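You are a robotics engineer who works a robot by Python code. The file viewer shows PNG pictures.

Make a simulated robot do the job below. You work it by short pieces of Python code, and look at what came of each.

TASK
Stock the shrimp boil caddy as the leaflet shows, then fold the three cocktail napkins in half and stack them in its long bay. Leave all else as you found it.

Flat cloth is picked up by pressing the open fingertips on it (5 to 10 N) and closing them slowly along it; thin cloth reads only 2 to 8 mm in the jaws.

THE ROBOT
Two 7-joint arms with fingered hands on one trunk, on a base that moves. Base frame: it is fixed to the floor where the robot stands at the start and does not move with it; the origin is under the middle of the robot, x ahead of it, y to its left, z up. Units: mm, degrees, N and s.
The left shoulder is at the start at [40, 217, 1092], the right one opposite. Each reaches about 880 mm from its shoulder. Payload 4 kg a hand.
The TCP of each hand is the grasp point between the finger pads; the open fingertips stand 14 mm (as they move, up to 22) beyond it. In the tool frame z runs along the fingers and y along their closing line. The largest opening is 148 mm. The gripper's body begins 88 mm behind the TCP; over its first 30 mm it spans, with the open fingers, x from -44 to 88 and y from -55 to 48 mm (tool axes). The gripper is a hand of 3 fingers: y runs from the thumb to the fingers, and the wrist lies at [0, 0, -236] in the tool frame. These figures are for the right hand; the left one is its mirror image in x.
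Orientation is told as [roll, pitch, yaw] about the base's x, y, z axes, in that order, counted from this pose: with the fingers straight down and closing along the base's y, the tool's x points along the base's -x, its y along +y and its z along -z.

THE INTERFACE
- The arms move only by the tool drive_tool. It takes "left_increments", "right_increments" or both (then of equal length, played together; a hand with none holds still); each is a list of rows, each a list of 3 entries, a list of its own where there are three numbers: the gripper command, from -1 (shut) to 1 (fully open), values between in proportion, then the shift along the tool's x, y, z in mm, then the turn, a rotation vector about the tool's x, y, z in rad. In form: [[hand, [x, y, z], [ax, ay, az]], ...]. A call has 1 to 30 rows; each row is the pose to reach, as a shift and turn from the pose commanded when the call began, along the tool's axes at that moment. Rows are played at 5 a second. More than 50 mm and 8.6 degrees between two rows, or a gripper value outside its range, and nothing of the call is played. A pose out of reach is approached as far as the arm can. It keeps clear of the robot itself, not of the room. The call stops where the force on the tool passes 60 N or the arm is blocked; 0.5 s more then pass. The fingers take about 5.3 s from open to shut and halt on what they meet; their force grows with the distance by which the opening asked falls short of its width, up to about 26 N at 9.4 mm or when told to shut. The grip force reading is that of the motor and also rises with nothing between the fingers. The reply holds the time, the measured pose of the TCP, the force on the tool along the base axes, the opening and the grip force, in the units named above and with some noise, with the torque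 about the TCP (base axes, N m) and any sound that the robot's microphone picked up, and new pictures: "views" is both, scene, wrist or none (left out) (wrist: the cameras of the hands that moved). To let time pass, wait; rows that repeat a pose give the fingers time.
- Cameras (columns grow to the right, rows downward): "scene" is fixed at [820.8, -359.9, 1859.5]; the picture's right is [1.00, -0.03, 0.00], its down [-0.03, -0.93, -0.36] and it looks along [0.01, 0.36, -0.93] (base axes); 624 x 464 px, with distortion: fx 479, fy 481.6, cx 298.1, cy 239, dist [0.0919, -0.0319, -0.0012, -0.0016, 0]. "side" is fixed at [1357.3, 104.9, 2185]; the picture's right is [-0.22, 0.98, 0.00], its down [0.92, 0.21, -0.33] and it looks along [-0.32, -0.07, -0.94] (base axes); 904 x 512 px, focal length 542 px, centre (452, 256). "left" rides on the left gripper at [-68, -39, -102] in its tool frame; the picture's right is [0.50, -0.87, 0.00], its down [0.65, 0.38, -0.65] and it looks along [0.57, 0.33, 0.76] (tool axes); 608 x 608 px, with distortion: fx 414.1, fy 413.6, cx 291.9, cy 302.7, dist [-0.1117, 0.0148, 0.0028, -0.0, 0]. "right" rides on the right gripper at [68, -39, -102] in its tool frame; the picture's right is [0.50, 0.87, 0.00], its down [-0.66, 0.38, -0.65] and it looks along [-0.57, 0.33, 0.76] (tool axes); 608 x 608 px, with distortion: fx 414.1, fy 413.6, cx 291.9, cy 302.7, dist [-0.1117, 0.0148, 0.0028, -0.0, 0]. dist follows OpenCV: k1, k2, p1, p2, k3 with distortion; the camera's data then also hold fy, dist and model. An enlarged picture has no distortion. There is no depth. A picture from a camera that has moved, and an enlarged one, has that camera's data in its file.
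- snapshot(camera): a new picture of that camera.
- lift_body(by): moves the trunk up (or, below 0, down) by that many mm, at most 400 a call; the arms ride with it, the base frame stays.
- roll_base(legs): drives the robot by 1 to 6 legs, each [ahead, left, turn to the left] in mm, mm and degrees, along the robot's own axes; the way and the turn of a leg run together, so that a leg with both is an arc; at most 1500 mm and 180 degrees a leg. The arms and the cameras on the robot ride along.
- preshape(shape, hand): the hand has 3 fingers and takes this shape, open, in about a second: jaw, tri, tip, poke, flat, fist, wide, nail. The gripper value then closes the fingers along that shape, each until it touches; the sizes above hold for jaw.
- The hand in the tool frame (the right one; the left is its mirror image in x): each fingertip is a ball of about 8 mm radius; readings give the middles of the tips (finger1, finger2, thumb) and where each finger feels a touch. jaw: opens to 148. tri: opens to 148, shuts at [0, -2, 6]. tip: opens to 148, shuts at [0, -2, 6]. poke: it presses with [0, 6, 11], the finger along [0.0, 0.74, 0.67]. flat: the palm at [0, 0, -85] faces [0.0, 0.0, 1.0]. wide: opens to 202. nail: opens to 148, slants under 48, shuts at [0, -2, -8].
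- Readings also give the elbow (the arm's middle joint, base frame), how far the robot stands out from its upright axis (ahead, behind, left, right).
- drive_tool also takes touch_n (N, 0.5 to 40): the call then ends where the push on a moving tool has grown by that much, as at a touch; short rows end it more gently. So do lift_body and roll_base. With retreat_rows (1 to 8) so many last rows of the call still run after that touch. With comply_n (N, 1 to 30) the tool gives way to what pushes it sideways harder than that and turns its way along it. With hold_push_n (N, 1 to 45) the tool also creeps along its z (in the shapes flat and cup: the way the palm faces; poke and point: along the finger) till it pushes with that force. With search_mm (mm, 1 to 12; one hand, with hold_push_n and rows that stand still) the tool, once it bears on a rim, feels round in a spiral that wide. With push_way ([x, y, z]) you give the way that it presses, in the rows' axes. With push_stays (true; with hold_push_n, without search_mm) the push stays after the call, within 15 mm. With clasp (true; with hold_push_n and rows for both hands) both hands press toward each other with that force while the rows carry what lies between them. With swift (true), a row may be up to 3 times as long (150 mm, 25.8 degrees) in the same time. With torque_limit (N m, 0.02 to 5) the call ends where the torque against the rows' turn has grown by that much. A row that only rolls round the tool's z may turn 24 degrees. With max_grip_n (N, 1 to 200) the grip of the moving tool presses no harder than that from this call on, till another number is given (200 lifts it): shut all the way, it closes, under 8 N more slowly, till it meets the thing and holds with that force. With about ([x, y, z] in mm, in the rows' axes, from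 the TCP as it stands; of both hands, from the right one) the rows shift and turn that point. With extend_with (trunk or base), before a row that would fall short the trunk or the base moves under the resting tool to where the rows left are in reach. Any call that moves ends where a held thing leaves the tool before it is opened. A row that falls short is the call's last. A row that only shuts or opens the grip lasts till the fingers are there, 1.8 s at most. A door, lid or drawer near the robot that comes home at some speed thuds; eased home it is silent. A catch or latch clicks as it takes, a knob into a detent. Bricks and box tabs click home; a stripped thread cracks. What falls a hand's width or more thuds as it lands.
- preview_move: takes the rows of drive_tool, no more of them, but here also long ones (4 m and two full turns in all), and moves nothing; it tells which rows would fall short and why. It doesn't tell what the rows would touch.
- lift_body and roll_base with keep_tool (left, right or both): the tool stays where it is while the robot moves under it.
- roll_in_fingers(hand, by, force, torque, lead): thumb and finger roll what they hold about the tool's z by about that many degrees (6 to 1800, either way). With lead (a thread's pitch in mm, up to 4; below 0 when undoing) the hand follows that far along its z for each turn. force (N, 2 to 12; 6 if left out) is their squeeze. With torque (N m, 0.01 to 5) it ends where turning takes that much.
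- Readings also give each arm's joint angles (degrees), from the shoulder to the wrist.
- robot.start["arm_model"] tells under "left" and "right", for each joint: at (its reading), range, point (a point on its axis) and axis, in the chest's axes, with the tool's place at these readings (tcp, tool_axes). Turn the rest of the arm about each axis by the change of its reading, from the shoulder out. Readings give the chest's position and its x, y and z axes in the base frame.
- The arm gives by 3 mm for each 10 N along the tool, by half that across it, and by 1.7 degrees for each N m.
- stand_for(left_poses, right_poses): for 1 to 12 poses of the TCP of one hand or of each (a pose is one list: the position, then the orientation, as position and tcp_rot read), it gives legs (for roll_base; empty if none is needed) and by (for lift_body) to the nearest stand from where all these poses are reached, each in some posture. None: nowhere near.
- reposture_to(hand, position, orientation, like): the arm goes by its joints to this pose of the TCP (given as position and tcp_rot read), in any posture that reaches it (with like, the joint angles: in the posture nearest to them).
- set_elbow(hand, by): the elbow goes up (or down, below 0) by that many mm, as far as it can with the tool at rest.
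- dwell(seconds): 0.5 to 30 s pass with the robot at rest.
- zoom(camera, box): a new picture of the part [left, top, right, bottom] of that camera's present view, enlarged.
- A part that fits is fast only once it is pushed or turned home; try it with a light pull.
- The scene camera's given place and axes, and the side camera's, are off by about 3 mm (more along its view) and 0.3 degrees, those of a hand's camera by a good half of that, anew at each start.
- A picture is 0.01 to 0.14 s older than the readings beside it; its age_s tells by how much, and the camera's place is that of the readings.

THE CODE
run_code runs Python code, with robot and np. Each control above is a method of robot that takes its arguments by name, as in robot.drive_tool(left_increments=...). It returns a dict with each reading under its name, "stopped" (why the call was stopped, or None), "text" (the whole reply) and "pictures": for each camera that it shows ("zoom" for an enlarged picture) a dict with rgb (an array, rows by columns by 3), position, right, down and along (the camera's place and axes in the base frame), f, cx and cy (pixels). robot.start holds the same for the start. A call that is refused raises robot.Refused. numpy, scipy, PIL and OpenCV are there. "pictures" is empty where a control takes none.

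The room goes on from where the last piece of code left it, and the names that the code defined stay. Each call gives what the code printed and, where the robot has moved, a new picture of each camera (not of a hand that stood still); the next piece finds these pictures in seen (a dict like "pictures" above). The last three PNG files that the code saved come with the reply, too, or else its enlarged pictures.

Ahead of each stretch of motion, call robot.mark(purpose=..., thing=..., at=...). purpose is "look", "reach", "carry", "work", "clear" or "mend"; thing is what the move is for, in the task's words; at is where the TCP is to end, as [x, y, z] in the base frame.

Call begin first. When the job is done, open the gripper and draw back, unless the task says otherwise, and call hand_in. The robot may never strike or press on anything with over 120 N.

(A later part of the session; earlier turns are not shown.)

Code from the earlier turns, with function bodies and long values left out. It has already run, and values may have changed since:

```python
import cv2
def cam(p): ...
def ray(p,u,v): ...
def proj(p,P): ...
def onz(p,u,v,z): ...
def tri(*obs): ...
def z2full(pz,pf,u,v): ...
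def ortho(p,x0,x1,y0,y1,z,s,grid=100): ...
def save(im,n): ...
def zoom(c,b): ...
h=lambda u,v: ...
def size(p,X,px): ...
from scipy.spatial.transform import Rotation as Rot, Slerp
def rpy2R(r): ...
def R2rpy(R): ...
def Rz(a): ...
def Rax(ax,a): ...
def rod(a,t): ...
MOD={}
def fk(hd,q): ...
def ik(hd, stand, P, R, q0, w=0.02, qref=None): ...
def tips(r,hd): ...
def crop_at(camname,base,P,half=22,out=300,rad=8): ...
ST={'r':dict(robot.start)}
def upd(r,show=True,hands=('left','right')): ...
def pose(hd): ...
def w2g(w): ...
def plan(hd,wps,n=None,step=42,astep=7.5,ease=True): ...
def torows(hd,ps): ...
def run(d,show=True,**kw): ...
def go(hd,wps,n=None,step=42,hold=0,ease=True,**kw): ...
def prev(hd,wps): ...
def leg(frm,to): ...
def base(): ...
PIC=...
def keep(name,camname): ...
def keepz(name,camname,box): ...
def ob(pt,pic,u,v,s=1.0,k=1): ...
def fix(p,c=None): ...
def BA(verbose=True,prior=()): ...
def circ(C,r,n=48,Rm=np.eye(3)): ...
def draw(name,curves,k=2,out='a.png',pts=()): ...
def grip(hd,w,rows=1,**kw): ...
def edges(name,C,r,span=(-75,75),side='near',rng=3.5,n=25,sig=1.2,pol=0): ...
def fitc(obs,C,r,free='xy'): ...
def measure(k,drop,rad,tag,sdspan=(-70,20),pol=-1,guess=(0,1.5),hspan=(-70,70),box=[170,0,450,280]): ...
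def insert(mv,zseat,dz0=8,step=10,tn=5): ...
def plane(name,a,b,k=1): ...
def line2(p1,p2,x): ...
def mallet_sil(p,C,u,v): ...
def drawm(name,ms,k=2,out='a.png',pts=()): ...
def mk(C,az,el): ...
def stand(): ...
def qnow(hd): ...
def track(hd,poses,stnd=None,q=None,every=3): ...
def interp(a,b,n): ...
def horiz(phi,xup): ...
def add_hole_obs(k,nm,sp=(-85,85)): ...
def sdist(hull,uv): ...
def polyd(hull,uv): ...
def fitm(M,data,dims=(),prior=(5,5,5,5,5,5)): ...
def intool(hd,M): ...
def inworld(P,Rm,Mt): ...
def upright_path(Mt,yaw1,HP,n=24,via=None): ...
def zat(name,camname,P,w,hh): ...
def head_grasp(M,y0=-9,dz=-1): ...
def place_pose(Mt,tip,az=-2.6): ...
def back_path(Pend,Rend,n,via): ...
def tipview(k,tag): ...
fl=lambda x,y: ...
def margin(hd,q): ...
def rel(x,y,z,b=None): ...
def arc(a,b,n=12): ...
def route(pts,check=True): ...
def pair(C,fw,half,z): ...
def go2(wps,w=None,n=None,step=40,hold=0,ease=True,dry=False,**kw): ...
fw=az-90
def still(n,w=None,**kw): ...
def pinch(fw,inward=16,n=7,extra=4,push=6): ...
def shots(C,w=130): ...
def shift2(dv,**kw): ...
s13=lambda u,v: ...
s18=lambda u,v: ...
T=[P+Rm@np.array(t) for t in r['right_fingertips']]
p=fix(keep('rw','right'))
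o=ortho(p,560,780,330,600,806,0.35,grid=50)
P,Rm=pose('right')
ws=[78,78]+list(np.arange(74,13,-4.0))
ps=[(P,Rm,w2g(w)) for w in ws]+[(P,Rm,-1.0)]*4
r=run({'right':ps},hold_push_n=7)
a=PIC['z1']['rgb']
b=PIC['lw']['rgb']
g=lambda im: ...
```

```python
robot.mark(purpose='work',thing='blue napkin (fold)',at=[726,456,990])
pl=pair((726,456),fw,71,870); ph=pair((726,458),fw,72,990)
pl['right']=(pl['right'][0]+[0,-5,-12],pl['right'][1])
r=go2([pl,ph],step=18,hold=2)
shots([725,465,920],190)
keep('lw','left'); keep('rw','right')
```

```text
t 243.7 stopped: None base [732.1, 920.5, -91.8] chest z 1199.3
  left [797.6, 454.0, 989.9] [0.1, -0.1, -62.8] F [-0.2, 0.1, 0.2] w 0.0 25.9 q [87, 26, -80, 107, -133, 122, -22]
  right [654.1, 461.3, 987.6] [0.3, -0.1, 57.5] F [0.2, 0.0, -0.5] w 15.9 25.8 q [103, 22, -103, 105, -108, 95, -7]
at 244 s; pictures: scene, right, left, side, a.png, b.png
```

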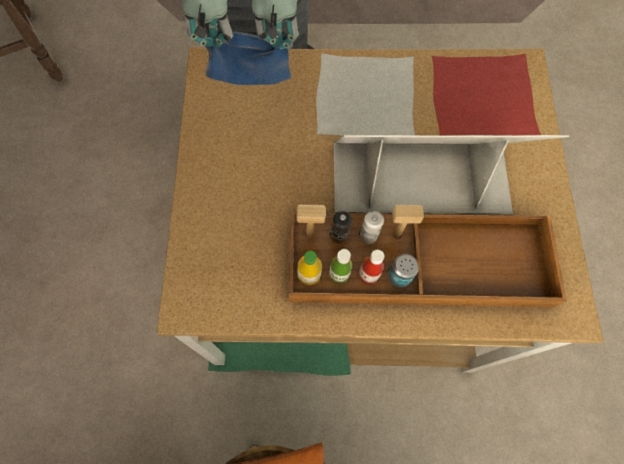

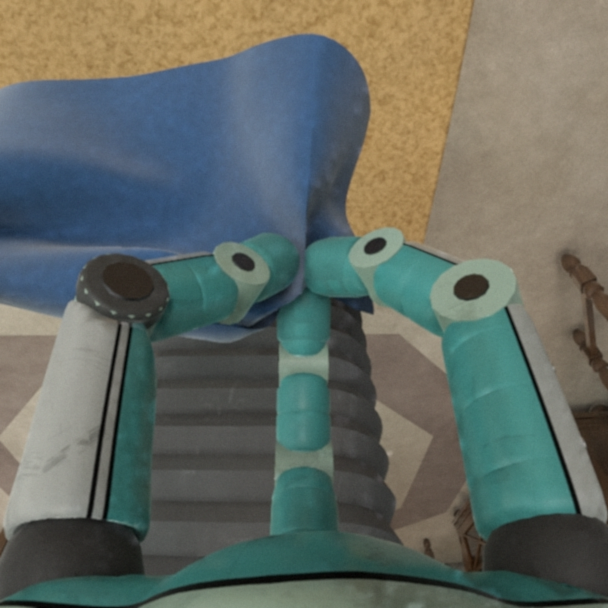

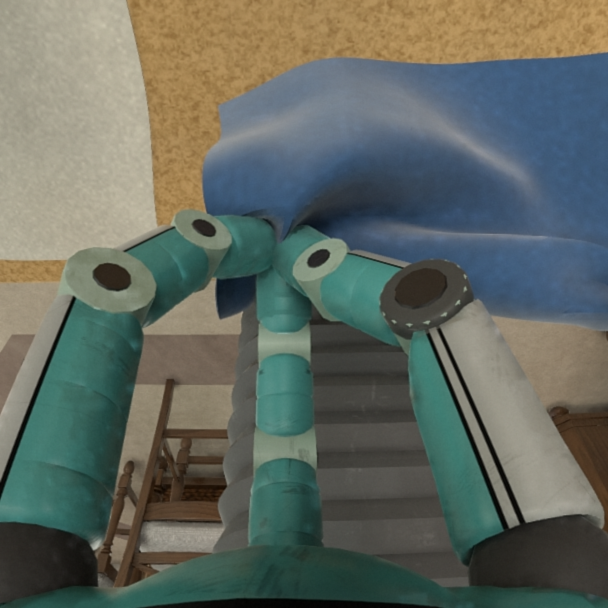

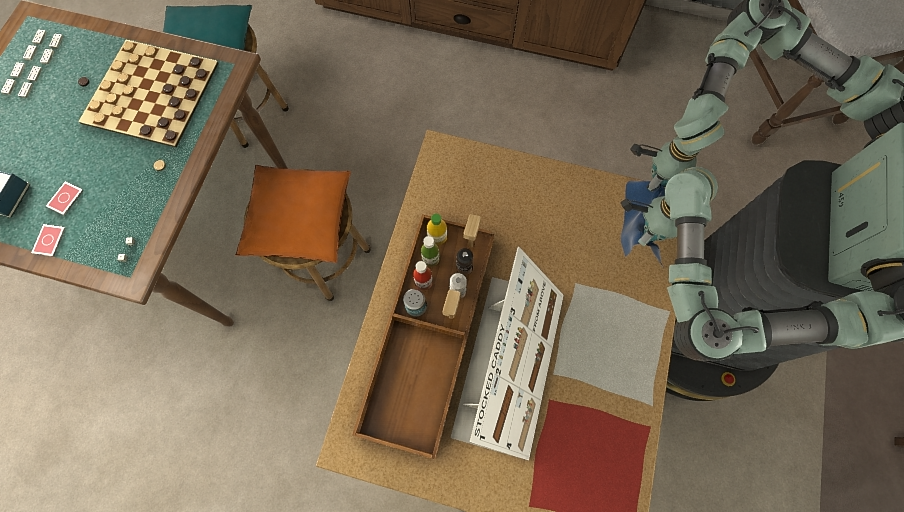

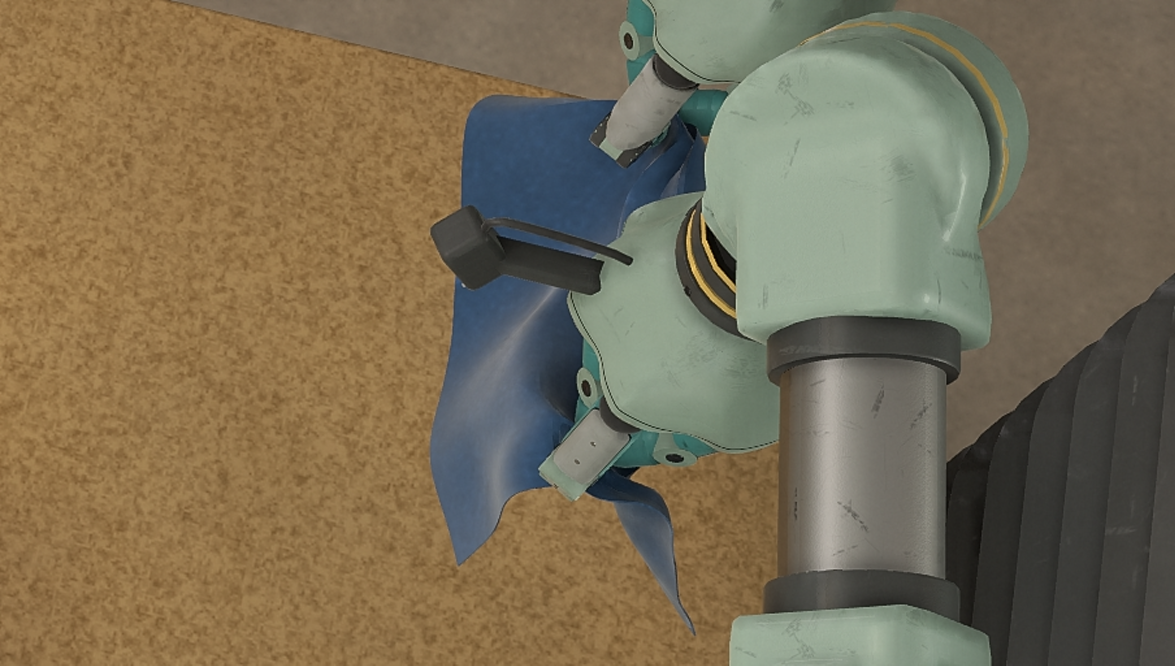

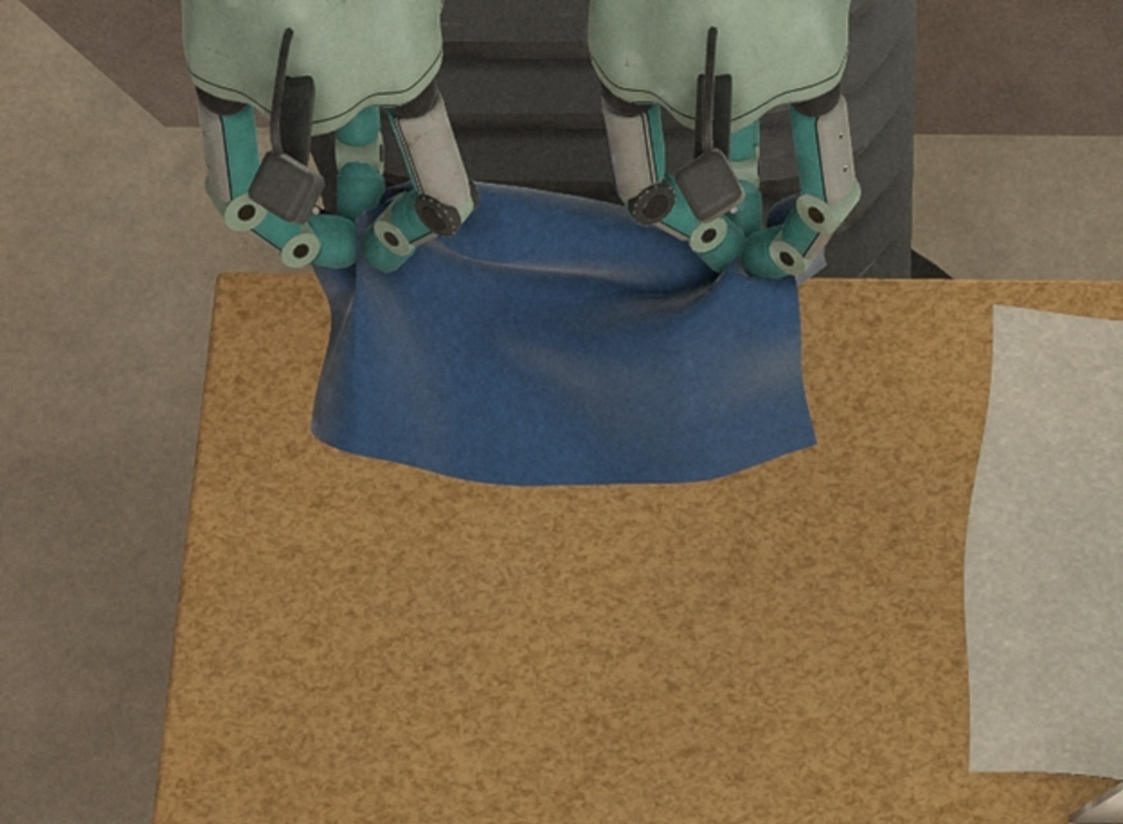

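```python
zs,zc,lw,rw=[fix(PIC[k]) for k in ('zs','zc','lw','rw')]
g=lambda im:(255*(im/255.)**0.65).astype(np.uint8)
keepz('z1','right',[150,200,450,400]); keepz('z2','left',[150,180,450,380])
print(PIC['z1']['rgb'].shape)
save(np.vstack([g(PIC['z1']['rgb']),g(PIC['z2']['rgb'])]),'c.png')
```

```text
(608, 608, 3)
at 244 s; pictures: c.png
```

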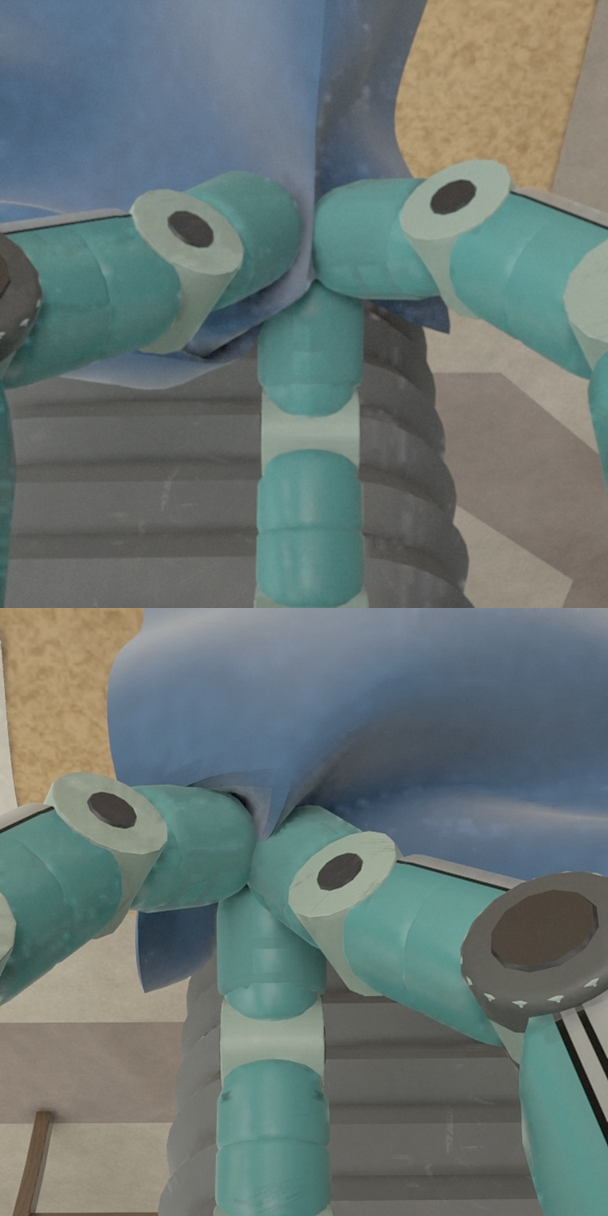

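```python
S=lambda u,v:(zs,u/1.3,v/1.3); C_=lambda u,v:(zc,u/1.8,v/1.8)
print('far-left',tri(S(458,565),C_(815,443),(lw,220,105)))
print('near-left side/scene',tri(S(695,635),C_(825,265)))
o,d=ray(*S(695,635))
for z in (860,880,900,920,940): 
    X=onz(*S(695,635),z); print(z,X.round(),proj(lw,X)[0].round(),(proj(zc,X)[0]*1.8).round(), np.linalg.norm(X-[797.6,454,983]).round())
print('far right bulge',tri(S(478,100),C_(318,435),(rw,320,35)))
for z in (860,880,900,920,940,960): 
    X=onz(rw,372,313,z); print(z,X.round(),(proj(zs,X)[0]*1.3).round(),(proj(zc,X)[0]*1.8).round(), np.linalg.norm(X-[654,461,982]).round())
# far edge: intersect scene rays with the side-camera contour
for (u,v) in [(400,462),(500,484),(600,484),(700,481),(760,460)]:
    print((u,v),[(z,onz(*C_(u,v),z).round().tolist()[:2],(proj(zs,onz(*C_(u,v),z))[0]*1.3).round().tolist()) for z in (900,920,940)])
```

```text
far-left (array([827.7, 427.5, 898.3]), [0.7, 0.6, 0.9])
near-left side/scene (array([834.1, 527.3, 890.7]), [0.0, 0.0])
860 [822. 537. 860.] [261. 258.] [797. 299.] 150.0
880 [830. 531. 880.] [245. 269.] [815. 277.] 132.0
900 [838. 524. 900.] [227. 280.] [834. 255.] 116.0
920 [846. 518. 920.] [206. 294.] [854. 231.] 102.0
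940 [854. 511. 940.] [182. 310.] [874. 207.] 91.0
far right bulge (array([640.3, 398.9, 944.8]), [3.0, 7.5, 5.5])
860 [602. 594. 860.] [873. 194.] [298. 209.] 188.0
880 [607. 575. 880.] [848. 174.] [299. 208.] 160.0
900 [611. 557. 900.] [822. 155.] [299. 207.] 133.0
920 [616. 538. 920.] [796. 134.] [300. 206.] 106.0
940 [620. 520. 940.] [769. 113.] [300. 205.] 80.0
960 [625. 501. 960.] [741.  92.] [301. 203.] 54.0
(400, 462) [(900, [658.0, 422.0], [493.0, 189.0]), (920, [661.0, 406.0], [468.0, 168.0]), (940, [664.0, 390.0], [442.0, 146.0])]
(500, 484) [(900, [699.0, 410.0], [453.0, 270.0]), (920, [701.0, 394.0], [428.0, 248.0]), (940, [704.0, 378.0], [402.0, 225.0])]
(600, 484) [(900, [739.0, 409.0], [438.0, 357.0]), (920, [741.0, 393.0], [413.0, 334.0]), (940, [743.0, 377.0], [387.0, 310.0])]
(700, 481) [(900, [780.0, 409.0], [427.0, 446.0]), (920, [781.0, 393.0], [402.0, 423.0]), (940, [782.0, 377.0], [376.0, 398.0])]
(760, 460) [(900, [805.0, 419.0], [444.0, 506.0]), (920, [805.0, 403.0], [418.0, 482.0]), (940, [805.0, 386.0], [392.0, 456.0])]
at 244 s; pictures: none, as the robot has not moved
```

```python
def tpair(C,fw,half,z,tilt=0,dl=(0,0,0),dr=(0,0,0)):
    p=pair(C,fw,half,z); l=np.array([-np.sin(np.radians(fw)),np.cos(np.radians(fw)),0])
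    Rt=Rot.from_rotvec(-np.radians(tilt)*l).as_matrix()
    return {'left':(p['left'][0]+np.array(dl,float),Rt@p['left'][1]),'right':(p['right'][0]+np.array(dr,float),Rt@p['right'][1])}
fb=87.4
path=[tpair((1243,30),fb,72,1000,45),tpair((1244,70),fb,72,945,50),tpair((1242,10),fb,72,900,30),tpair((1240,-50),fb,72,850,5),tpair((1240,-50),fb,72,830,0),
      tpair((1238,-135),fb,82,1060,0),tpair((1243,10),fb,82,940,0),tpair((1240,-65),fb,82,830,0)]
for st in [(1520,-497,112,1200),(1490,-497,105,1200),(1480,-500,110,1200),(1500,-497,110,1250),(1500,-497,110,1150)]:
    print(st)
    for hd in ('left','right'):
        q=np.array(ST['r'][hd+'_joint angles']); out=[]
        for p in path:
            q,e,pts=ik(hd,st,p[hd][0],p[hd][1],q); out.append((round(e,1),np.round(q).astype(int).tolist()))
        print('  ',hd,[o[0] for o in out]); print('     ',out[1][1],out[4][1],out[5][1])
print(MOD['left']['rng'].T,MOD['right']['rng'].T)
```

```text
(1520, -497, 112, 1200)
   left [np.float64(0.0), np.float64(0.0), np.float64(0.0), np.float64(0.0), np.float64(0.0), np.float64(0.0), np.float64(0.0), np.float64(0.0)]
      [66, 36, -73, 98, -158, 64, -34] [75, 28, -90, 80, -132, 97, -61] [100, 41, -87, 104, -122, 121, -62]
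   right [np.float64(0.0), np.float64(0.0), np.float64(0.0), np.float64(0.0), np.float64(0.0), np.float64(0.0), np.float64(0.0), np.float64(0.0)]
      [99, -1, -123, 93, -158, 102, 37] [80, 6, -101, 81, -125, 91, 14] [103, 7, -89, 99, -112, 110, 22]
(1490, -497, 105, 1200)
   left [np.float64(0.0), np.float64(2.9), np.float64(0.0), np.float64(0.0), np.float64(0.0), np.float64(0.0), np.float64(0.0), np.float64(0.0)]
      [84, 43, -101, 106, -161, 57, -5] [86, 34, -110, 90, -116, 81, -43] [114, 47, -106, 112, -106, 104, -47]
   right [np.float64(0.0), np.float64(0.0), np.float64(0.0), np.float64(0.0), np.float64(0.0), np.float64(0.0), np.float64(0.0), np.float64(0.0)]
      [98, -4, -121, 93, -159, 100, 36] [80, 2, -102, 80, -125, 91, 10] [103, 3, -88, 100, -112, 110, 19]
(1480, -500, 110, 1200)
   left [np.float64(0.0), np.float64(0.1), np.float64(0.0), np.float64(0.0), np.float64(0.0), np.float64(0.0), np.float64(0.0), np.float64(0.0)]
      [78, 36, -92, 102, -161, 61, -14] [82, 26, -102, 84, -121, 87, -48] [108, 39, -97, 108, -111, 109, -50]
   right [np.float64(0.0), np.float64(0.0), np.float64(0.0), np.float64(0.0), np.float64(0.0), np.float64(0.0), np.float64(0.0), np.float64(0.0)]
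      [99, 2, -123, 99, -161, 103, 38] [80, 10, -102, 87, -126, 91, 14] [103, 10, -88, 106, -112, 110, 22]
(1500, -497, 110, 1250)
   left [np.float64(0.0), np.float64(5.5), np.float64(0.0), np.float64(0.0), np.float64(0.0), np.float64(0.0), np.float64(0.0), np.float64(0.0)]
      [74, 37, -94, 97, -161, 52, -12] [78, 26, -106, 79, -120, 80, -50] [104, 42, -102, 109, -112, 102, -48]
   right [np.float64(0.0), np.float64(0.0), np.float64(0.0), np.float64(0.0), np.float64(0.0), np.float64(0.0), np.float64(0.0), np.float64(0.0)]
      [94, -3, -127, 92, -161, 99, 42] [76, 6, -105, 79, -125, 85, 14] [99, 7, -93, 104, -114, 104, 26]
(1500, -497, 110, 1150)
   left [np.float64(0.0), np.float64(0.0), np.float64(0.0), np.float64(0.0), np.float64(0.0), np.float64(0.0), np.float64(0.0), np.float64(0.0)]
      [71, 37, -73, 104, -158, 73, -33] [79, 30, -88, 87, -131, 104, -58] [105, 41, -85, 104, -120, 127, -62]
   right [np.float64(0.0), np.float64(0.0), np.float64(0.0), np.float64(0.0), np.float64(0.0), np.float64(0.0), np.float64(0.0), np.float64(0.0)]
      [105, 0, -120, 97, -154, 103, 35] [86, 8, -100, 87, -122, 94, 14] [109, 7, -87, 99, -107, 113, 18]
[[ -66.  -23. -147.    2. -164. -164. -172.]
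 [ 170.  147.  147.  144.  164.  164.  172.]] [[ -66.  -23. -147.    2. -164. -164. -172.]
 [ 170.  147.  147.  144.  164.  164.  172.]]
at 244 s; pictures: none, as the robot has not moved
```

```python
legs=route([(1720,915,-92),(1850,-200,-135),(1522,-503,-248)])
assert all(abs(l[2])<=180 and np.hypot(l[0],l[1])<1500 for l in legs)
robot.mark(purpose='carry',thing='blue napkin',at=[1348,-75,990])
r=upd(robot.roll_base(legs=legs)); print(r.get('cut short'))
c=(pose('left')[0]+pose('right')[0])/2
shots(c-[0,0,60],200)
```

```text
leg [-27.3, 987.5, -0.2] min clearance to table 33 x range 732.0 1720.0 y range 915.0 920.0
leg [993.8, 577.3, -43.0] min clearance to table 50 x range 1720.0 1901.0 y range -200.0 915.0
leg [308.7, 428.4, -113.0] min clearance to table 24 x range 1522.0 1853.0 y range -511.0 -200.0
t 260.8 stopped: None base [1537.7, -498.1, 110.6] chest z 1199.3
  left [1300.5, -96.1, 990.0] [0.1, -0.1, 139.8] F [0.3, 0.3, -0.1] w 0.0 26.1 q [87, 26, -80, 107, -133, 122, -22]
  right [1435.8, -47.3, 987.8] [0.3, -0.1, -99.9] F [-0.1, 0.8, -0.1] w 15.4 25.8 q [104, 22, -103, 105, -108, 95, -7]
leg 2, 3
at 261 s; pictures: scene, right, left, side, a.png, b.png
```

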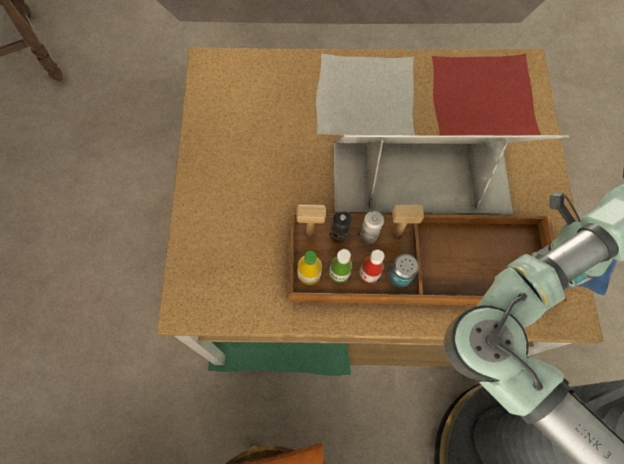

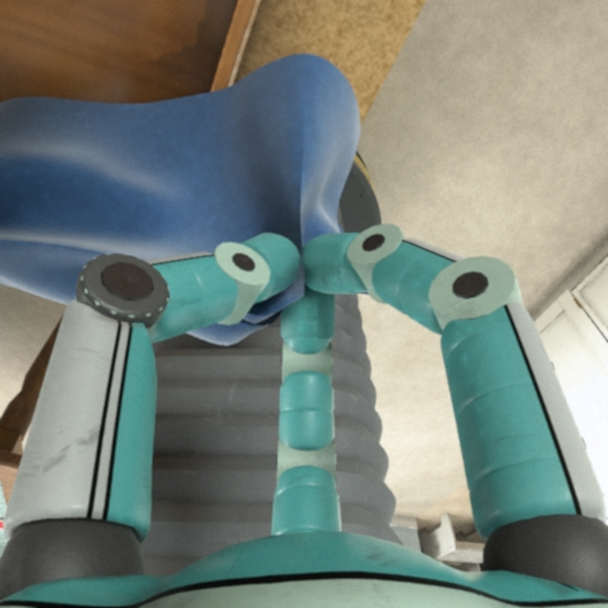

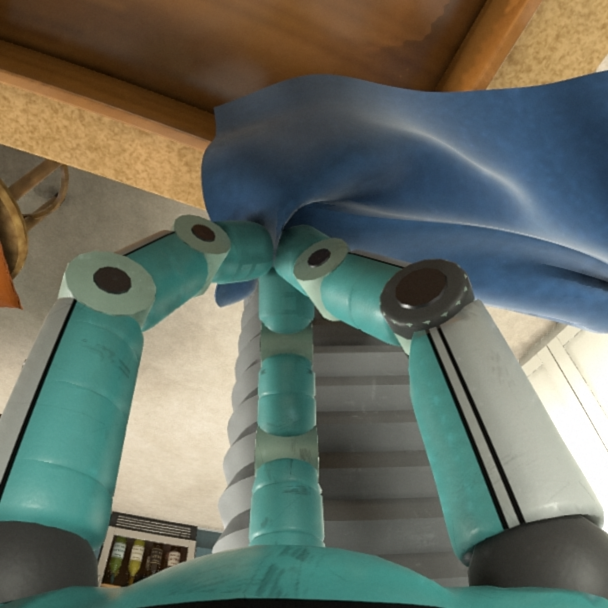

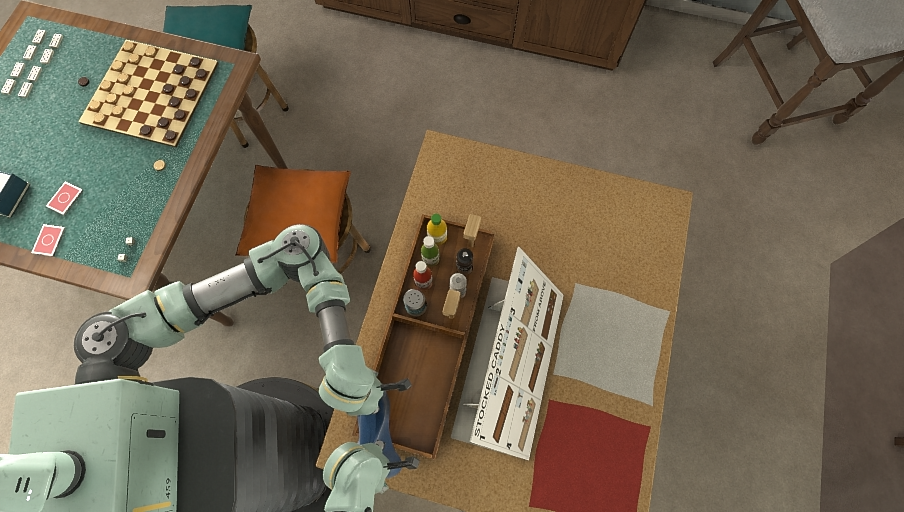

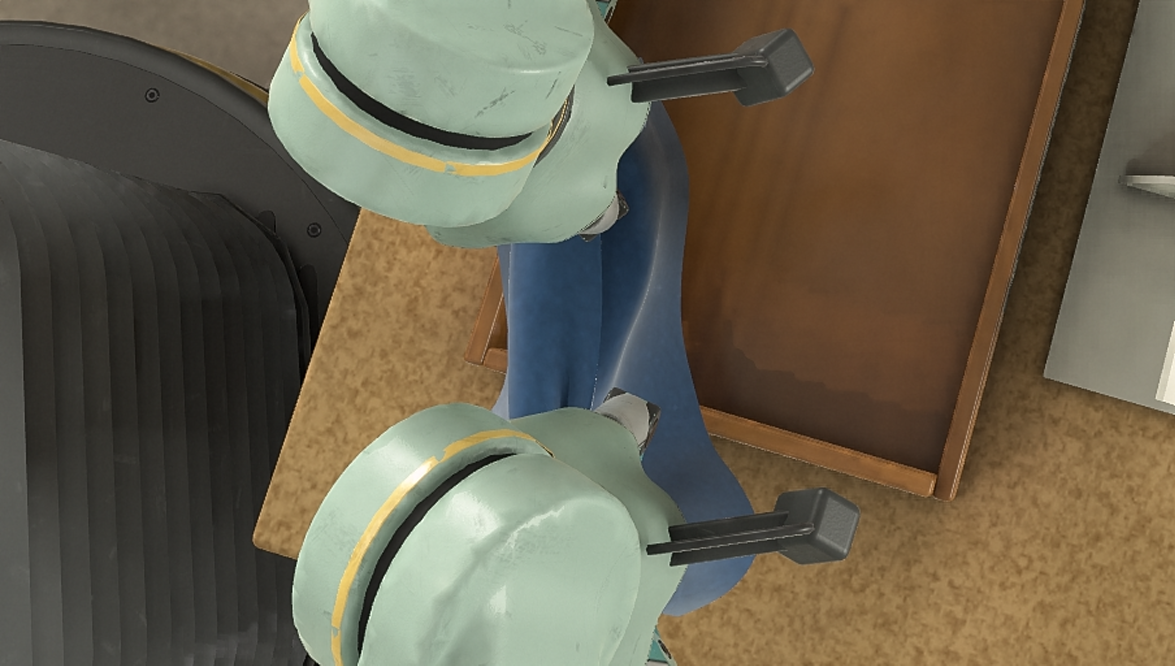

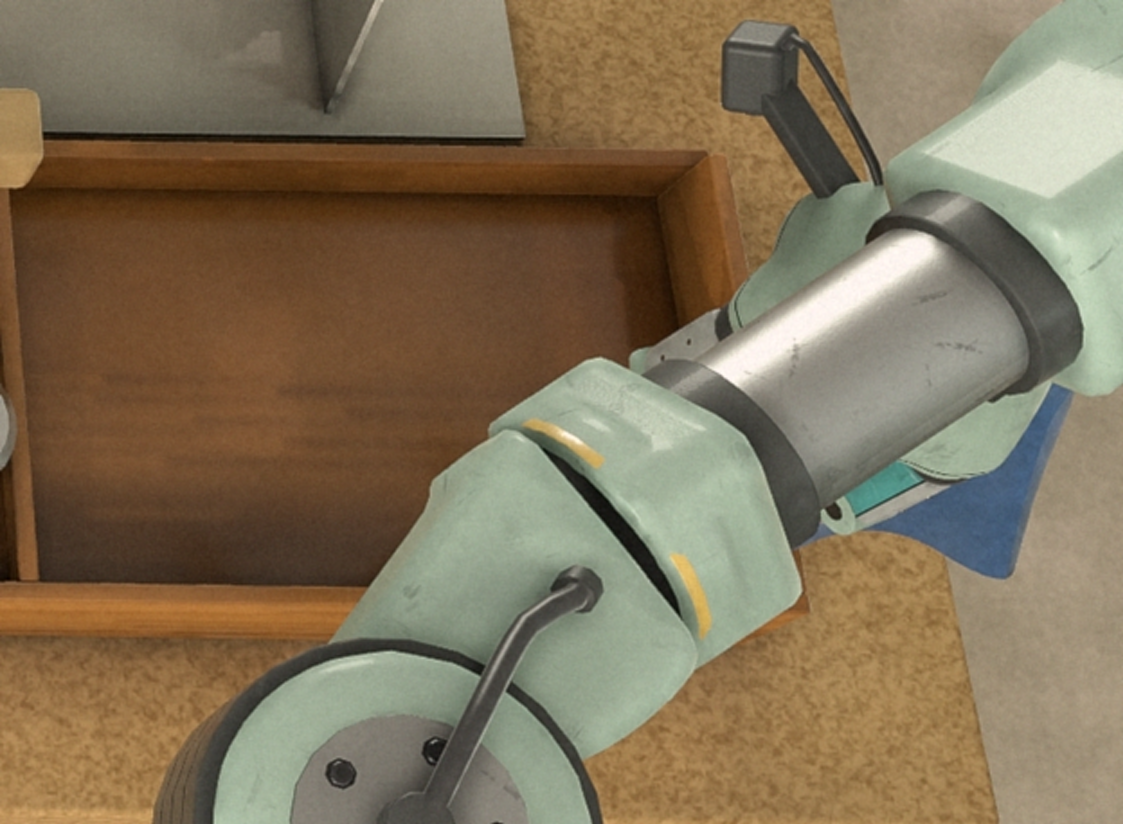

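```python
zs,zc=fix(PIC['zs']),fix(PIC['zc'])
for z in (840,860,880,900): 
    X=onz(zc,1005/1.8,575/1.8,z); print(z,X.round(),np.linalg.norm(X-[1436,-47,982]).round(),(proj(zs,X)[0]*1.3).round())
print(pose('left'),pose('right'))
w1=tpair((1310,-25),99,72,1015,12); w2=tpair((1243,45),fb,72,1000,30,dr=(0,0,8),dl=(0,0,-8))
d=go2([w1,w2],step=25,dry=True)
for hd in d: print(hd); track(hd,[(p,r_) for p,r_,_ in d[hd]])
```

```text
840 [1477. -112.  840.] 162.0 [451. 603.]
860 [1464. -117.  860.] 144.0 [439. 568.]
880 [1451. -122.  880.] 128.0 [427. 532.]
900 [1438. -127.  900.] 115.0 [414. 495.]
(array([1300.5,  -96.1,  990. ]), array([[ 0.8, -0.6, -0. ],
       [-0.6, -0.8, -0. ],
       [-0. ,  0. , -1. ]])) (array([1435.8,  -47.3,  987.8]), array([[ 0.2,  1. ,  0. ],
       [ 1. , -0.2, -0. ],
       [-0. ,  0. , -1. ]]))
every row is in reach
left fingertips at the last pose, as now bent (base frame): [[1159.0, 55.0, 989.0], [1170.0, 45.0, 982.0], [1173.0, 53.0, 987.0]]
right fingertips at the last pose, as now bent (base frame): [[1321.0, 46.0, 1008.0], [1316.0, 35.0, 1002.0], [1306.0, 48.0, 1008.0]]
left
   0 [1296.  -92.  993.] [  87.   25.  -81.  105. -133.  121.  -24.] 0.0 elbow [1079. -265. 1189.]
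   3 [1248.  -46. 1014.] [  90.   29.  -81.  101. -135.  114.  -37.] 0.0 elbow [1060. -283. 1205.]
   6 [1201.    9. 1009.] [  86.   34.  -79.   97. -138.  100.  -47.] 0.0 elbow [1042. -303. 1184.]
   9 [1171.   48.  992.] [  80.   35.  -76.   92. -139.   87.  -53.] 0.0 elbow [1036. -314. 1157.]
right
   0 [1432.  -45.  991.] [ 103.   21. -104.  103. -109.   95.   -8.] 0.0 elbow [1706.  -29. 1275.]
   3 [1390.  -20. 1014.] [ 106.   16. -104.   99. -115.   95.    3.] 0.0 elbow [1671.  -37. 1292.]
   6 [1345.   15. 1014.] [ 106.    7. -107.   92. -124.   95.   14.] 0.0 elbow [1618.  -51. 1296.]
   9 [1315.   42. 1008.] [ 105.    0. -111.   84. -130.   96.   20.] 0.0 elbow [1578.  -64. 1288.]
at 264 s; pictures: scene, side
```

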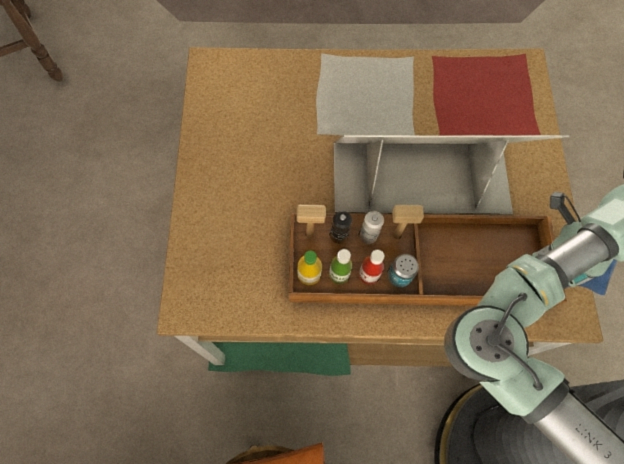

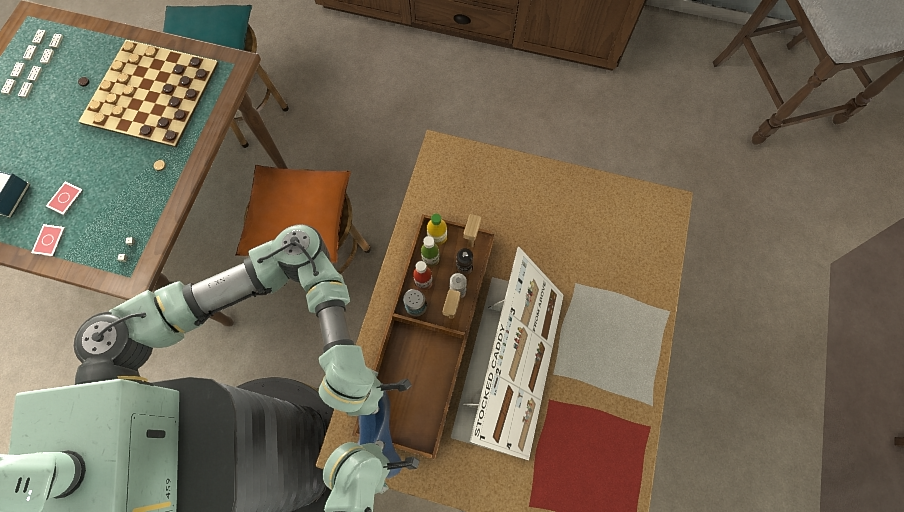

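```python
robot.mark(purpose='carry',thing='blue napkin',at=[1243,40,1000])
w2=tpair((1243,40),fb,72,1000,30,dr=(0,0,6),dl=(0,0,-6))
r=go2([w1,w2],step=25,hold=2)
def look4(C,w=170):
    shots(C,w); keep('lw','left'); keep('rw','right')
    return [fix(PIC[k]) for k in ('zs','zc','lw','rw')]
zs,zc,lw,rw=look4([1243,20,920])
```

```text
t 266.7 stopped: None base [1537.8, -498.1, 110.6] chest z 1199.2
  left [1170.3, 43.1, 993.6] [-16.2, -25.7, 121.2] F [0.7, 0.9, 0.6] w 0.0 25.6 q [81, 37, -76, 95, -139, 88, -52]
  right [1313.6, 36.4, 1005.8] [-16.1, 25.7, -126.2] F [-0.2, 1.2, 1.9] w 15.4 25.8 q [106, 0, -111, 87, -131, 96, 22]
at 267 s; pictures: scene, right, left, side, a.png, b.png
```

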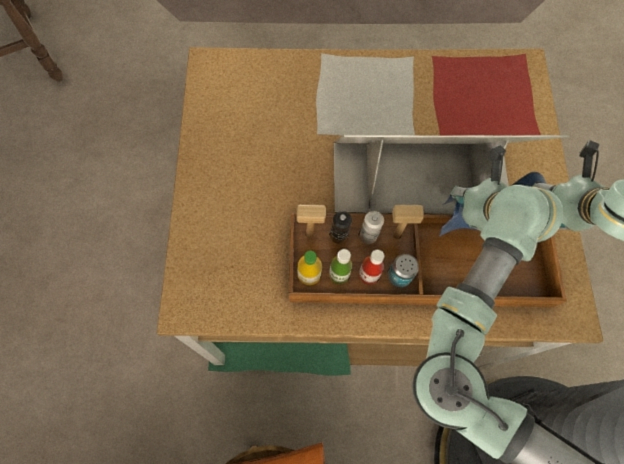

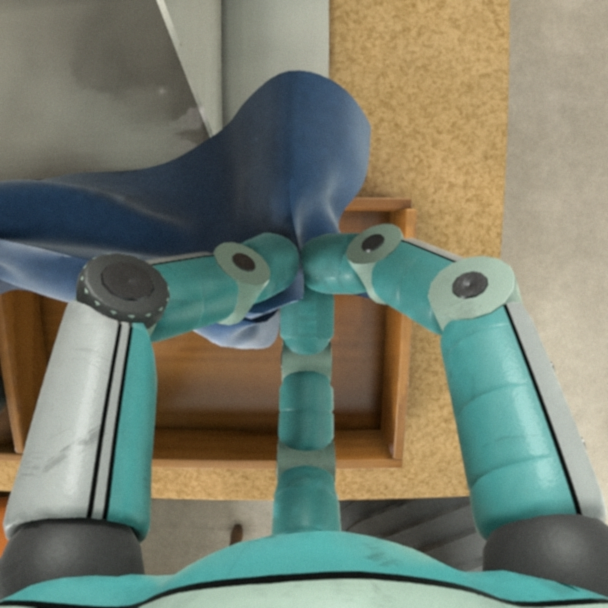

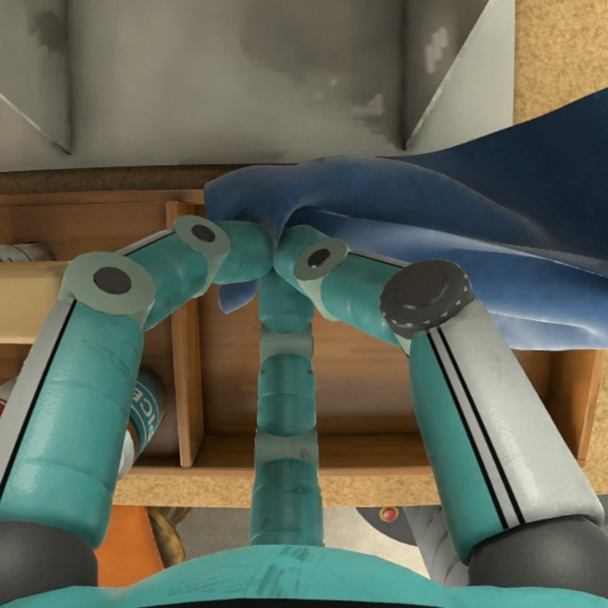

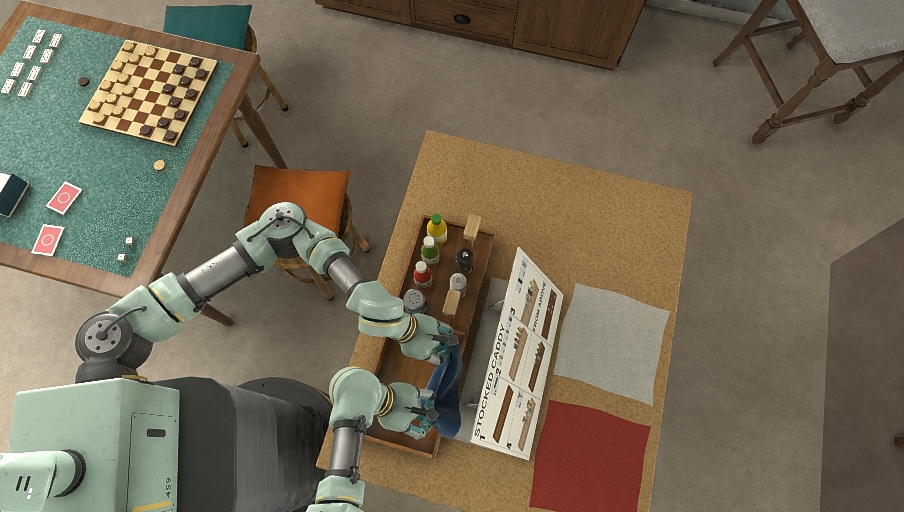

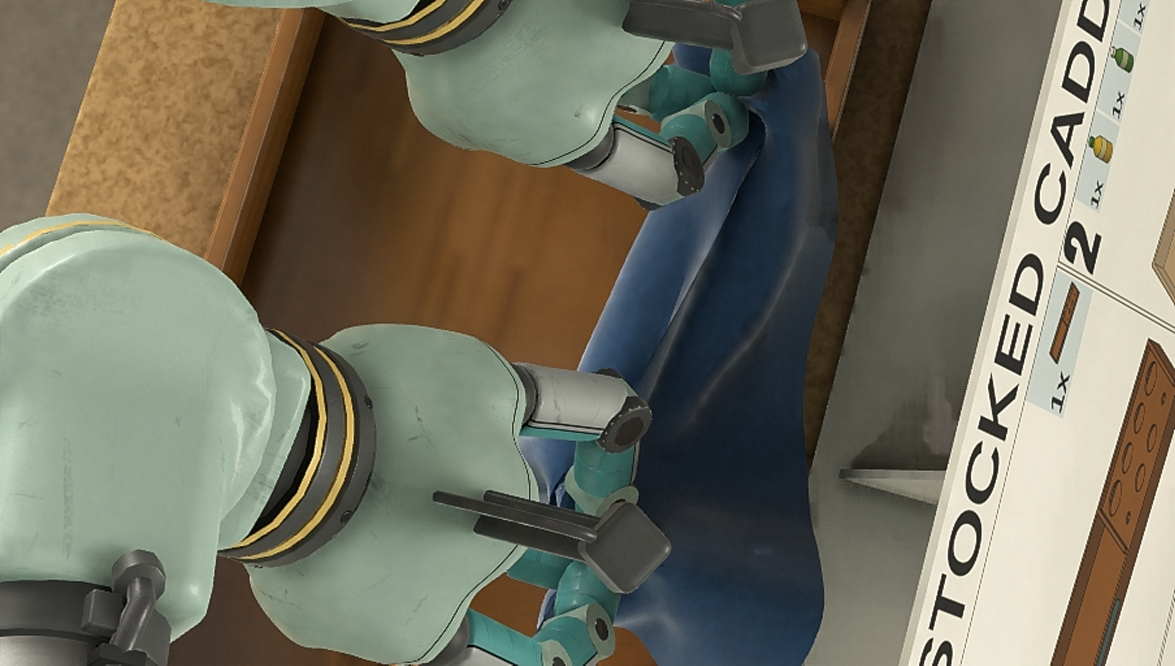

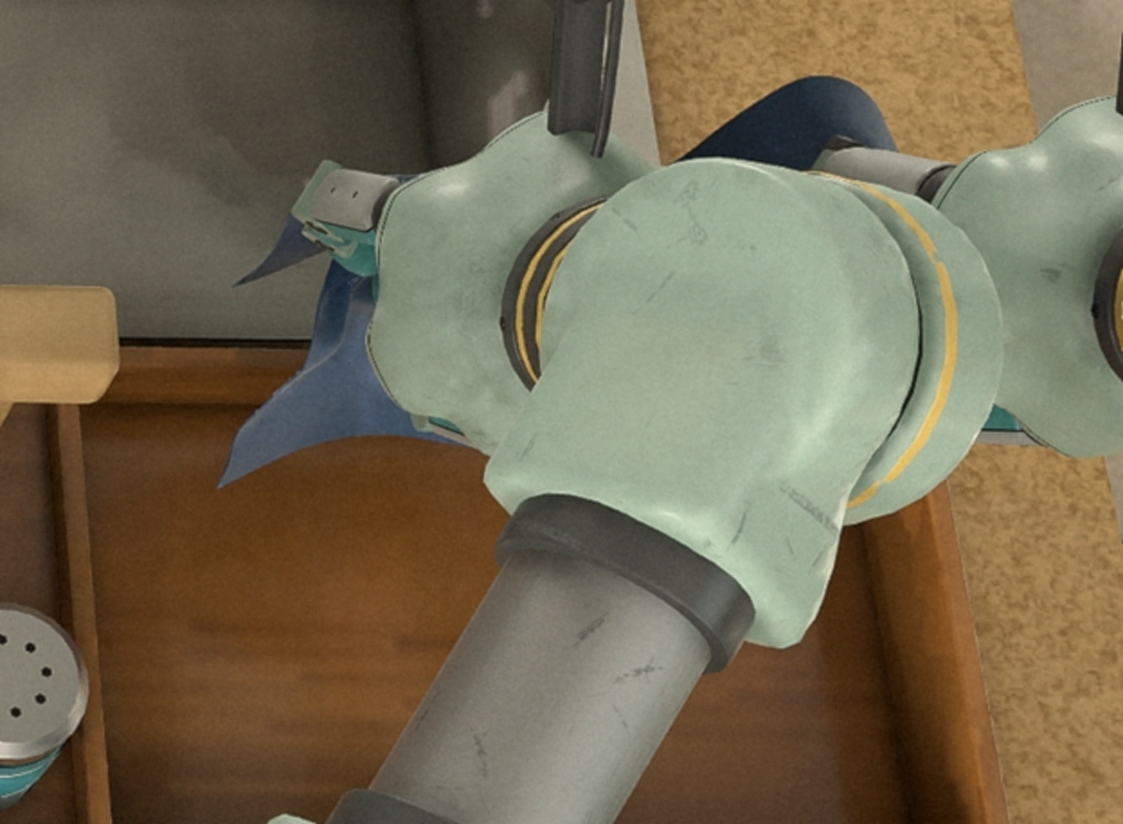

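```python
S=lambda u,v:(zs,u/1.3,v/1.3); C_=lambda u,v:(zc,u/1.8,v/1.8)
print('near-left',tri(C_(219,488),(lw,225,314)))
for z in (860,880,900,920): 
    X=onz(*C_(235,286),z); print('far-left',z,X.round(),np.linalg.norm(X-[1170,46,988]).round(),proj(lw,X)[0].round(),(proj(zs,X)[0]*1.3).round())
for z in (850,870,890,910): 
    X=onz(*C_(219,488),z); print('near-left',z,X.round(),np.linalg.norm(X-[1170,46,988]).round(),proj(lw,X)[0].round(),(proj(zs,X)[0]*1.3).round())
for z in (850,870,890,910): 
    X=onz(*C_(440,437),z); print('near edge',z,X.round(),proj(lw,X)[0].round(),proj(rw,X)[0].round())
print('right bulge',tri(C_(820,76),(rw,295,71)))
keepz('z1','right',[150,150,450,400]); keepz('z2','left',[150,150,450,400])
g=lambda im:(255*(im/255.)**0.65).astype(np.uint8)
save(np.hstack([g(PIC['z2']['rgb']),g(PIC['z1']['rgb'])]),'c.png')
```

```text
near-left (array([1132.4,    9.1,  896.1]), [1.1, 1.1])
far-left 860 [1161.   97.  860.] 138.0 [273. 158.] [870. 169.]
far-left 880 [1154.   88.  880.] 117.0 [260. 170.] [850. 135.]
far-left 900 [1147.   79.  900.] 97.0 [244. 183.] [829. 101.]
far-left 920 [1140.   70.  920.] 78.0 [226. 200.] [808.  65.]
near-left 850 [1148.   26.  850.] 141.0 [260. 273.] [681.  94.]
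near-left 870 [1142.   18.  870.] 124.0 [247. 290.] [662.  62.]
near-left 890 [1135.   11.  890.] 110.0 [233. 310.] [644.  29.]
near-left 910 [1129.    3.  910.] 98.0 [216. 332.] [624.  -5.]
near edge 850 [1227.   43.  850.] [380. 243.] [170. 247.]
near edge 870 [1219.   35.  870.] [374. 258.] [150. 262.]
near edge 890 [1211.   27.  890.] [366. 276.] [127. 278.]
near edge 910 [1203.   19.  910.] [358. 297.] [102. 298.]
right bulge (array([1315.4,  110.3,  977.2]), [0.6, 0.6])
at 267 s; pictures: c.png
```

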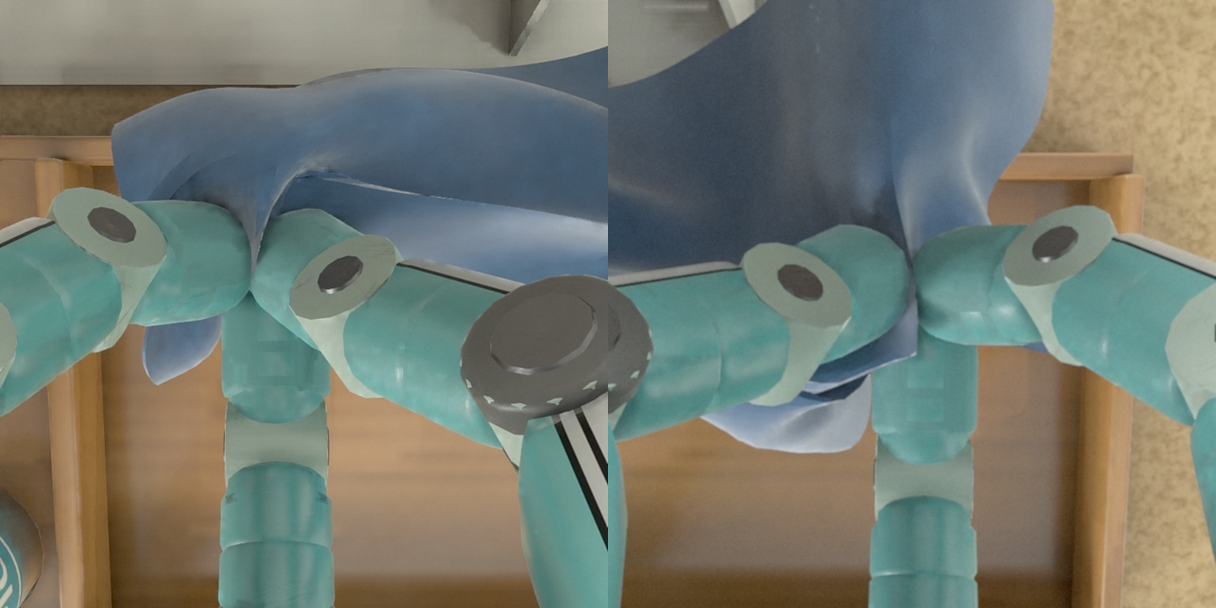

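```python
robot.mark(purpose='work',thing='blue napkin (lay it folded in the long bay)',at=[1241,-15,878])
wp=[tpair((1244,54),fb,72,945,30,dr=(0,0,3),dl=(0,0,-3)),tpair((1243,28),fb,72,910,22),tpair((1241,-15),fb,72,878,12,dl=(0,-4,0),dr=(0,4,0))]
r=go2(wp,step=13,hold=2)
zs,zc,lw,rw=look4([1243,10,840])
```

```text
t 271.1 stopped: None base [1537.8, -498.1, 110.6] chest z 1199.2
  left [1168.2, -16.2, 878.6] [-6.1, -10.4, 118.1] F [0.7, 1.2, 0.0] w 0.0 26.4 q [76, 35, -84, 90, -136, 93, -56]
  right [1313.1, -14.5, 877.9] [-6.0, 10.5, -123.1] F [0.0, 1.6, 0.8] w 15.4 26.0 q [91, 1, -108, 82, -125, 89, 20]
at 273 s; pictures: scene, right, left, side, a.png, b.png
```

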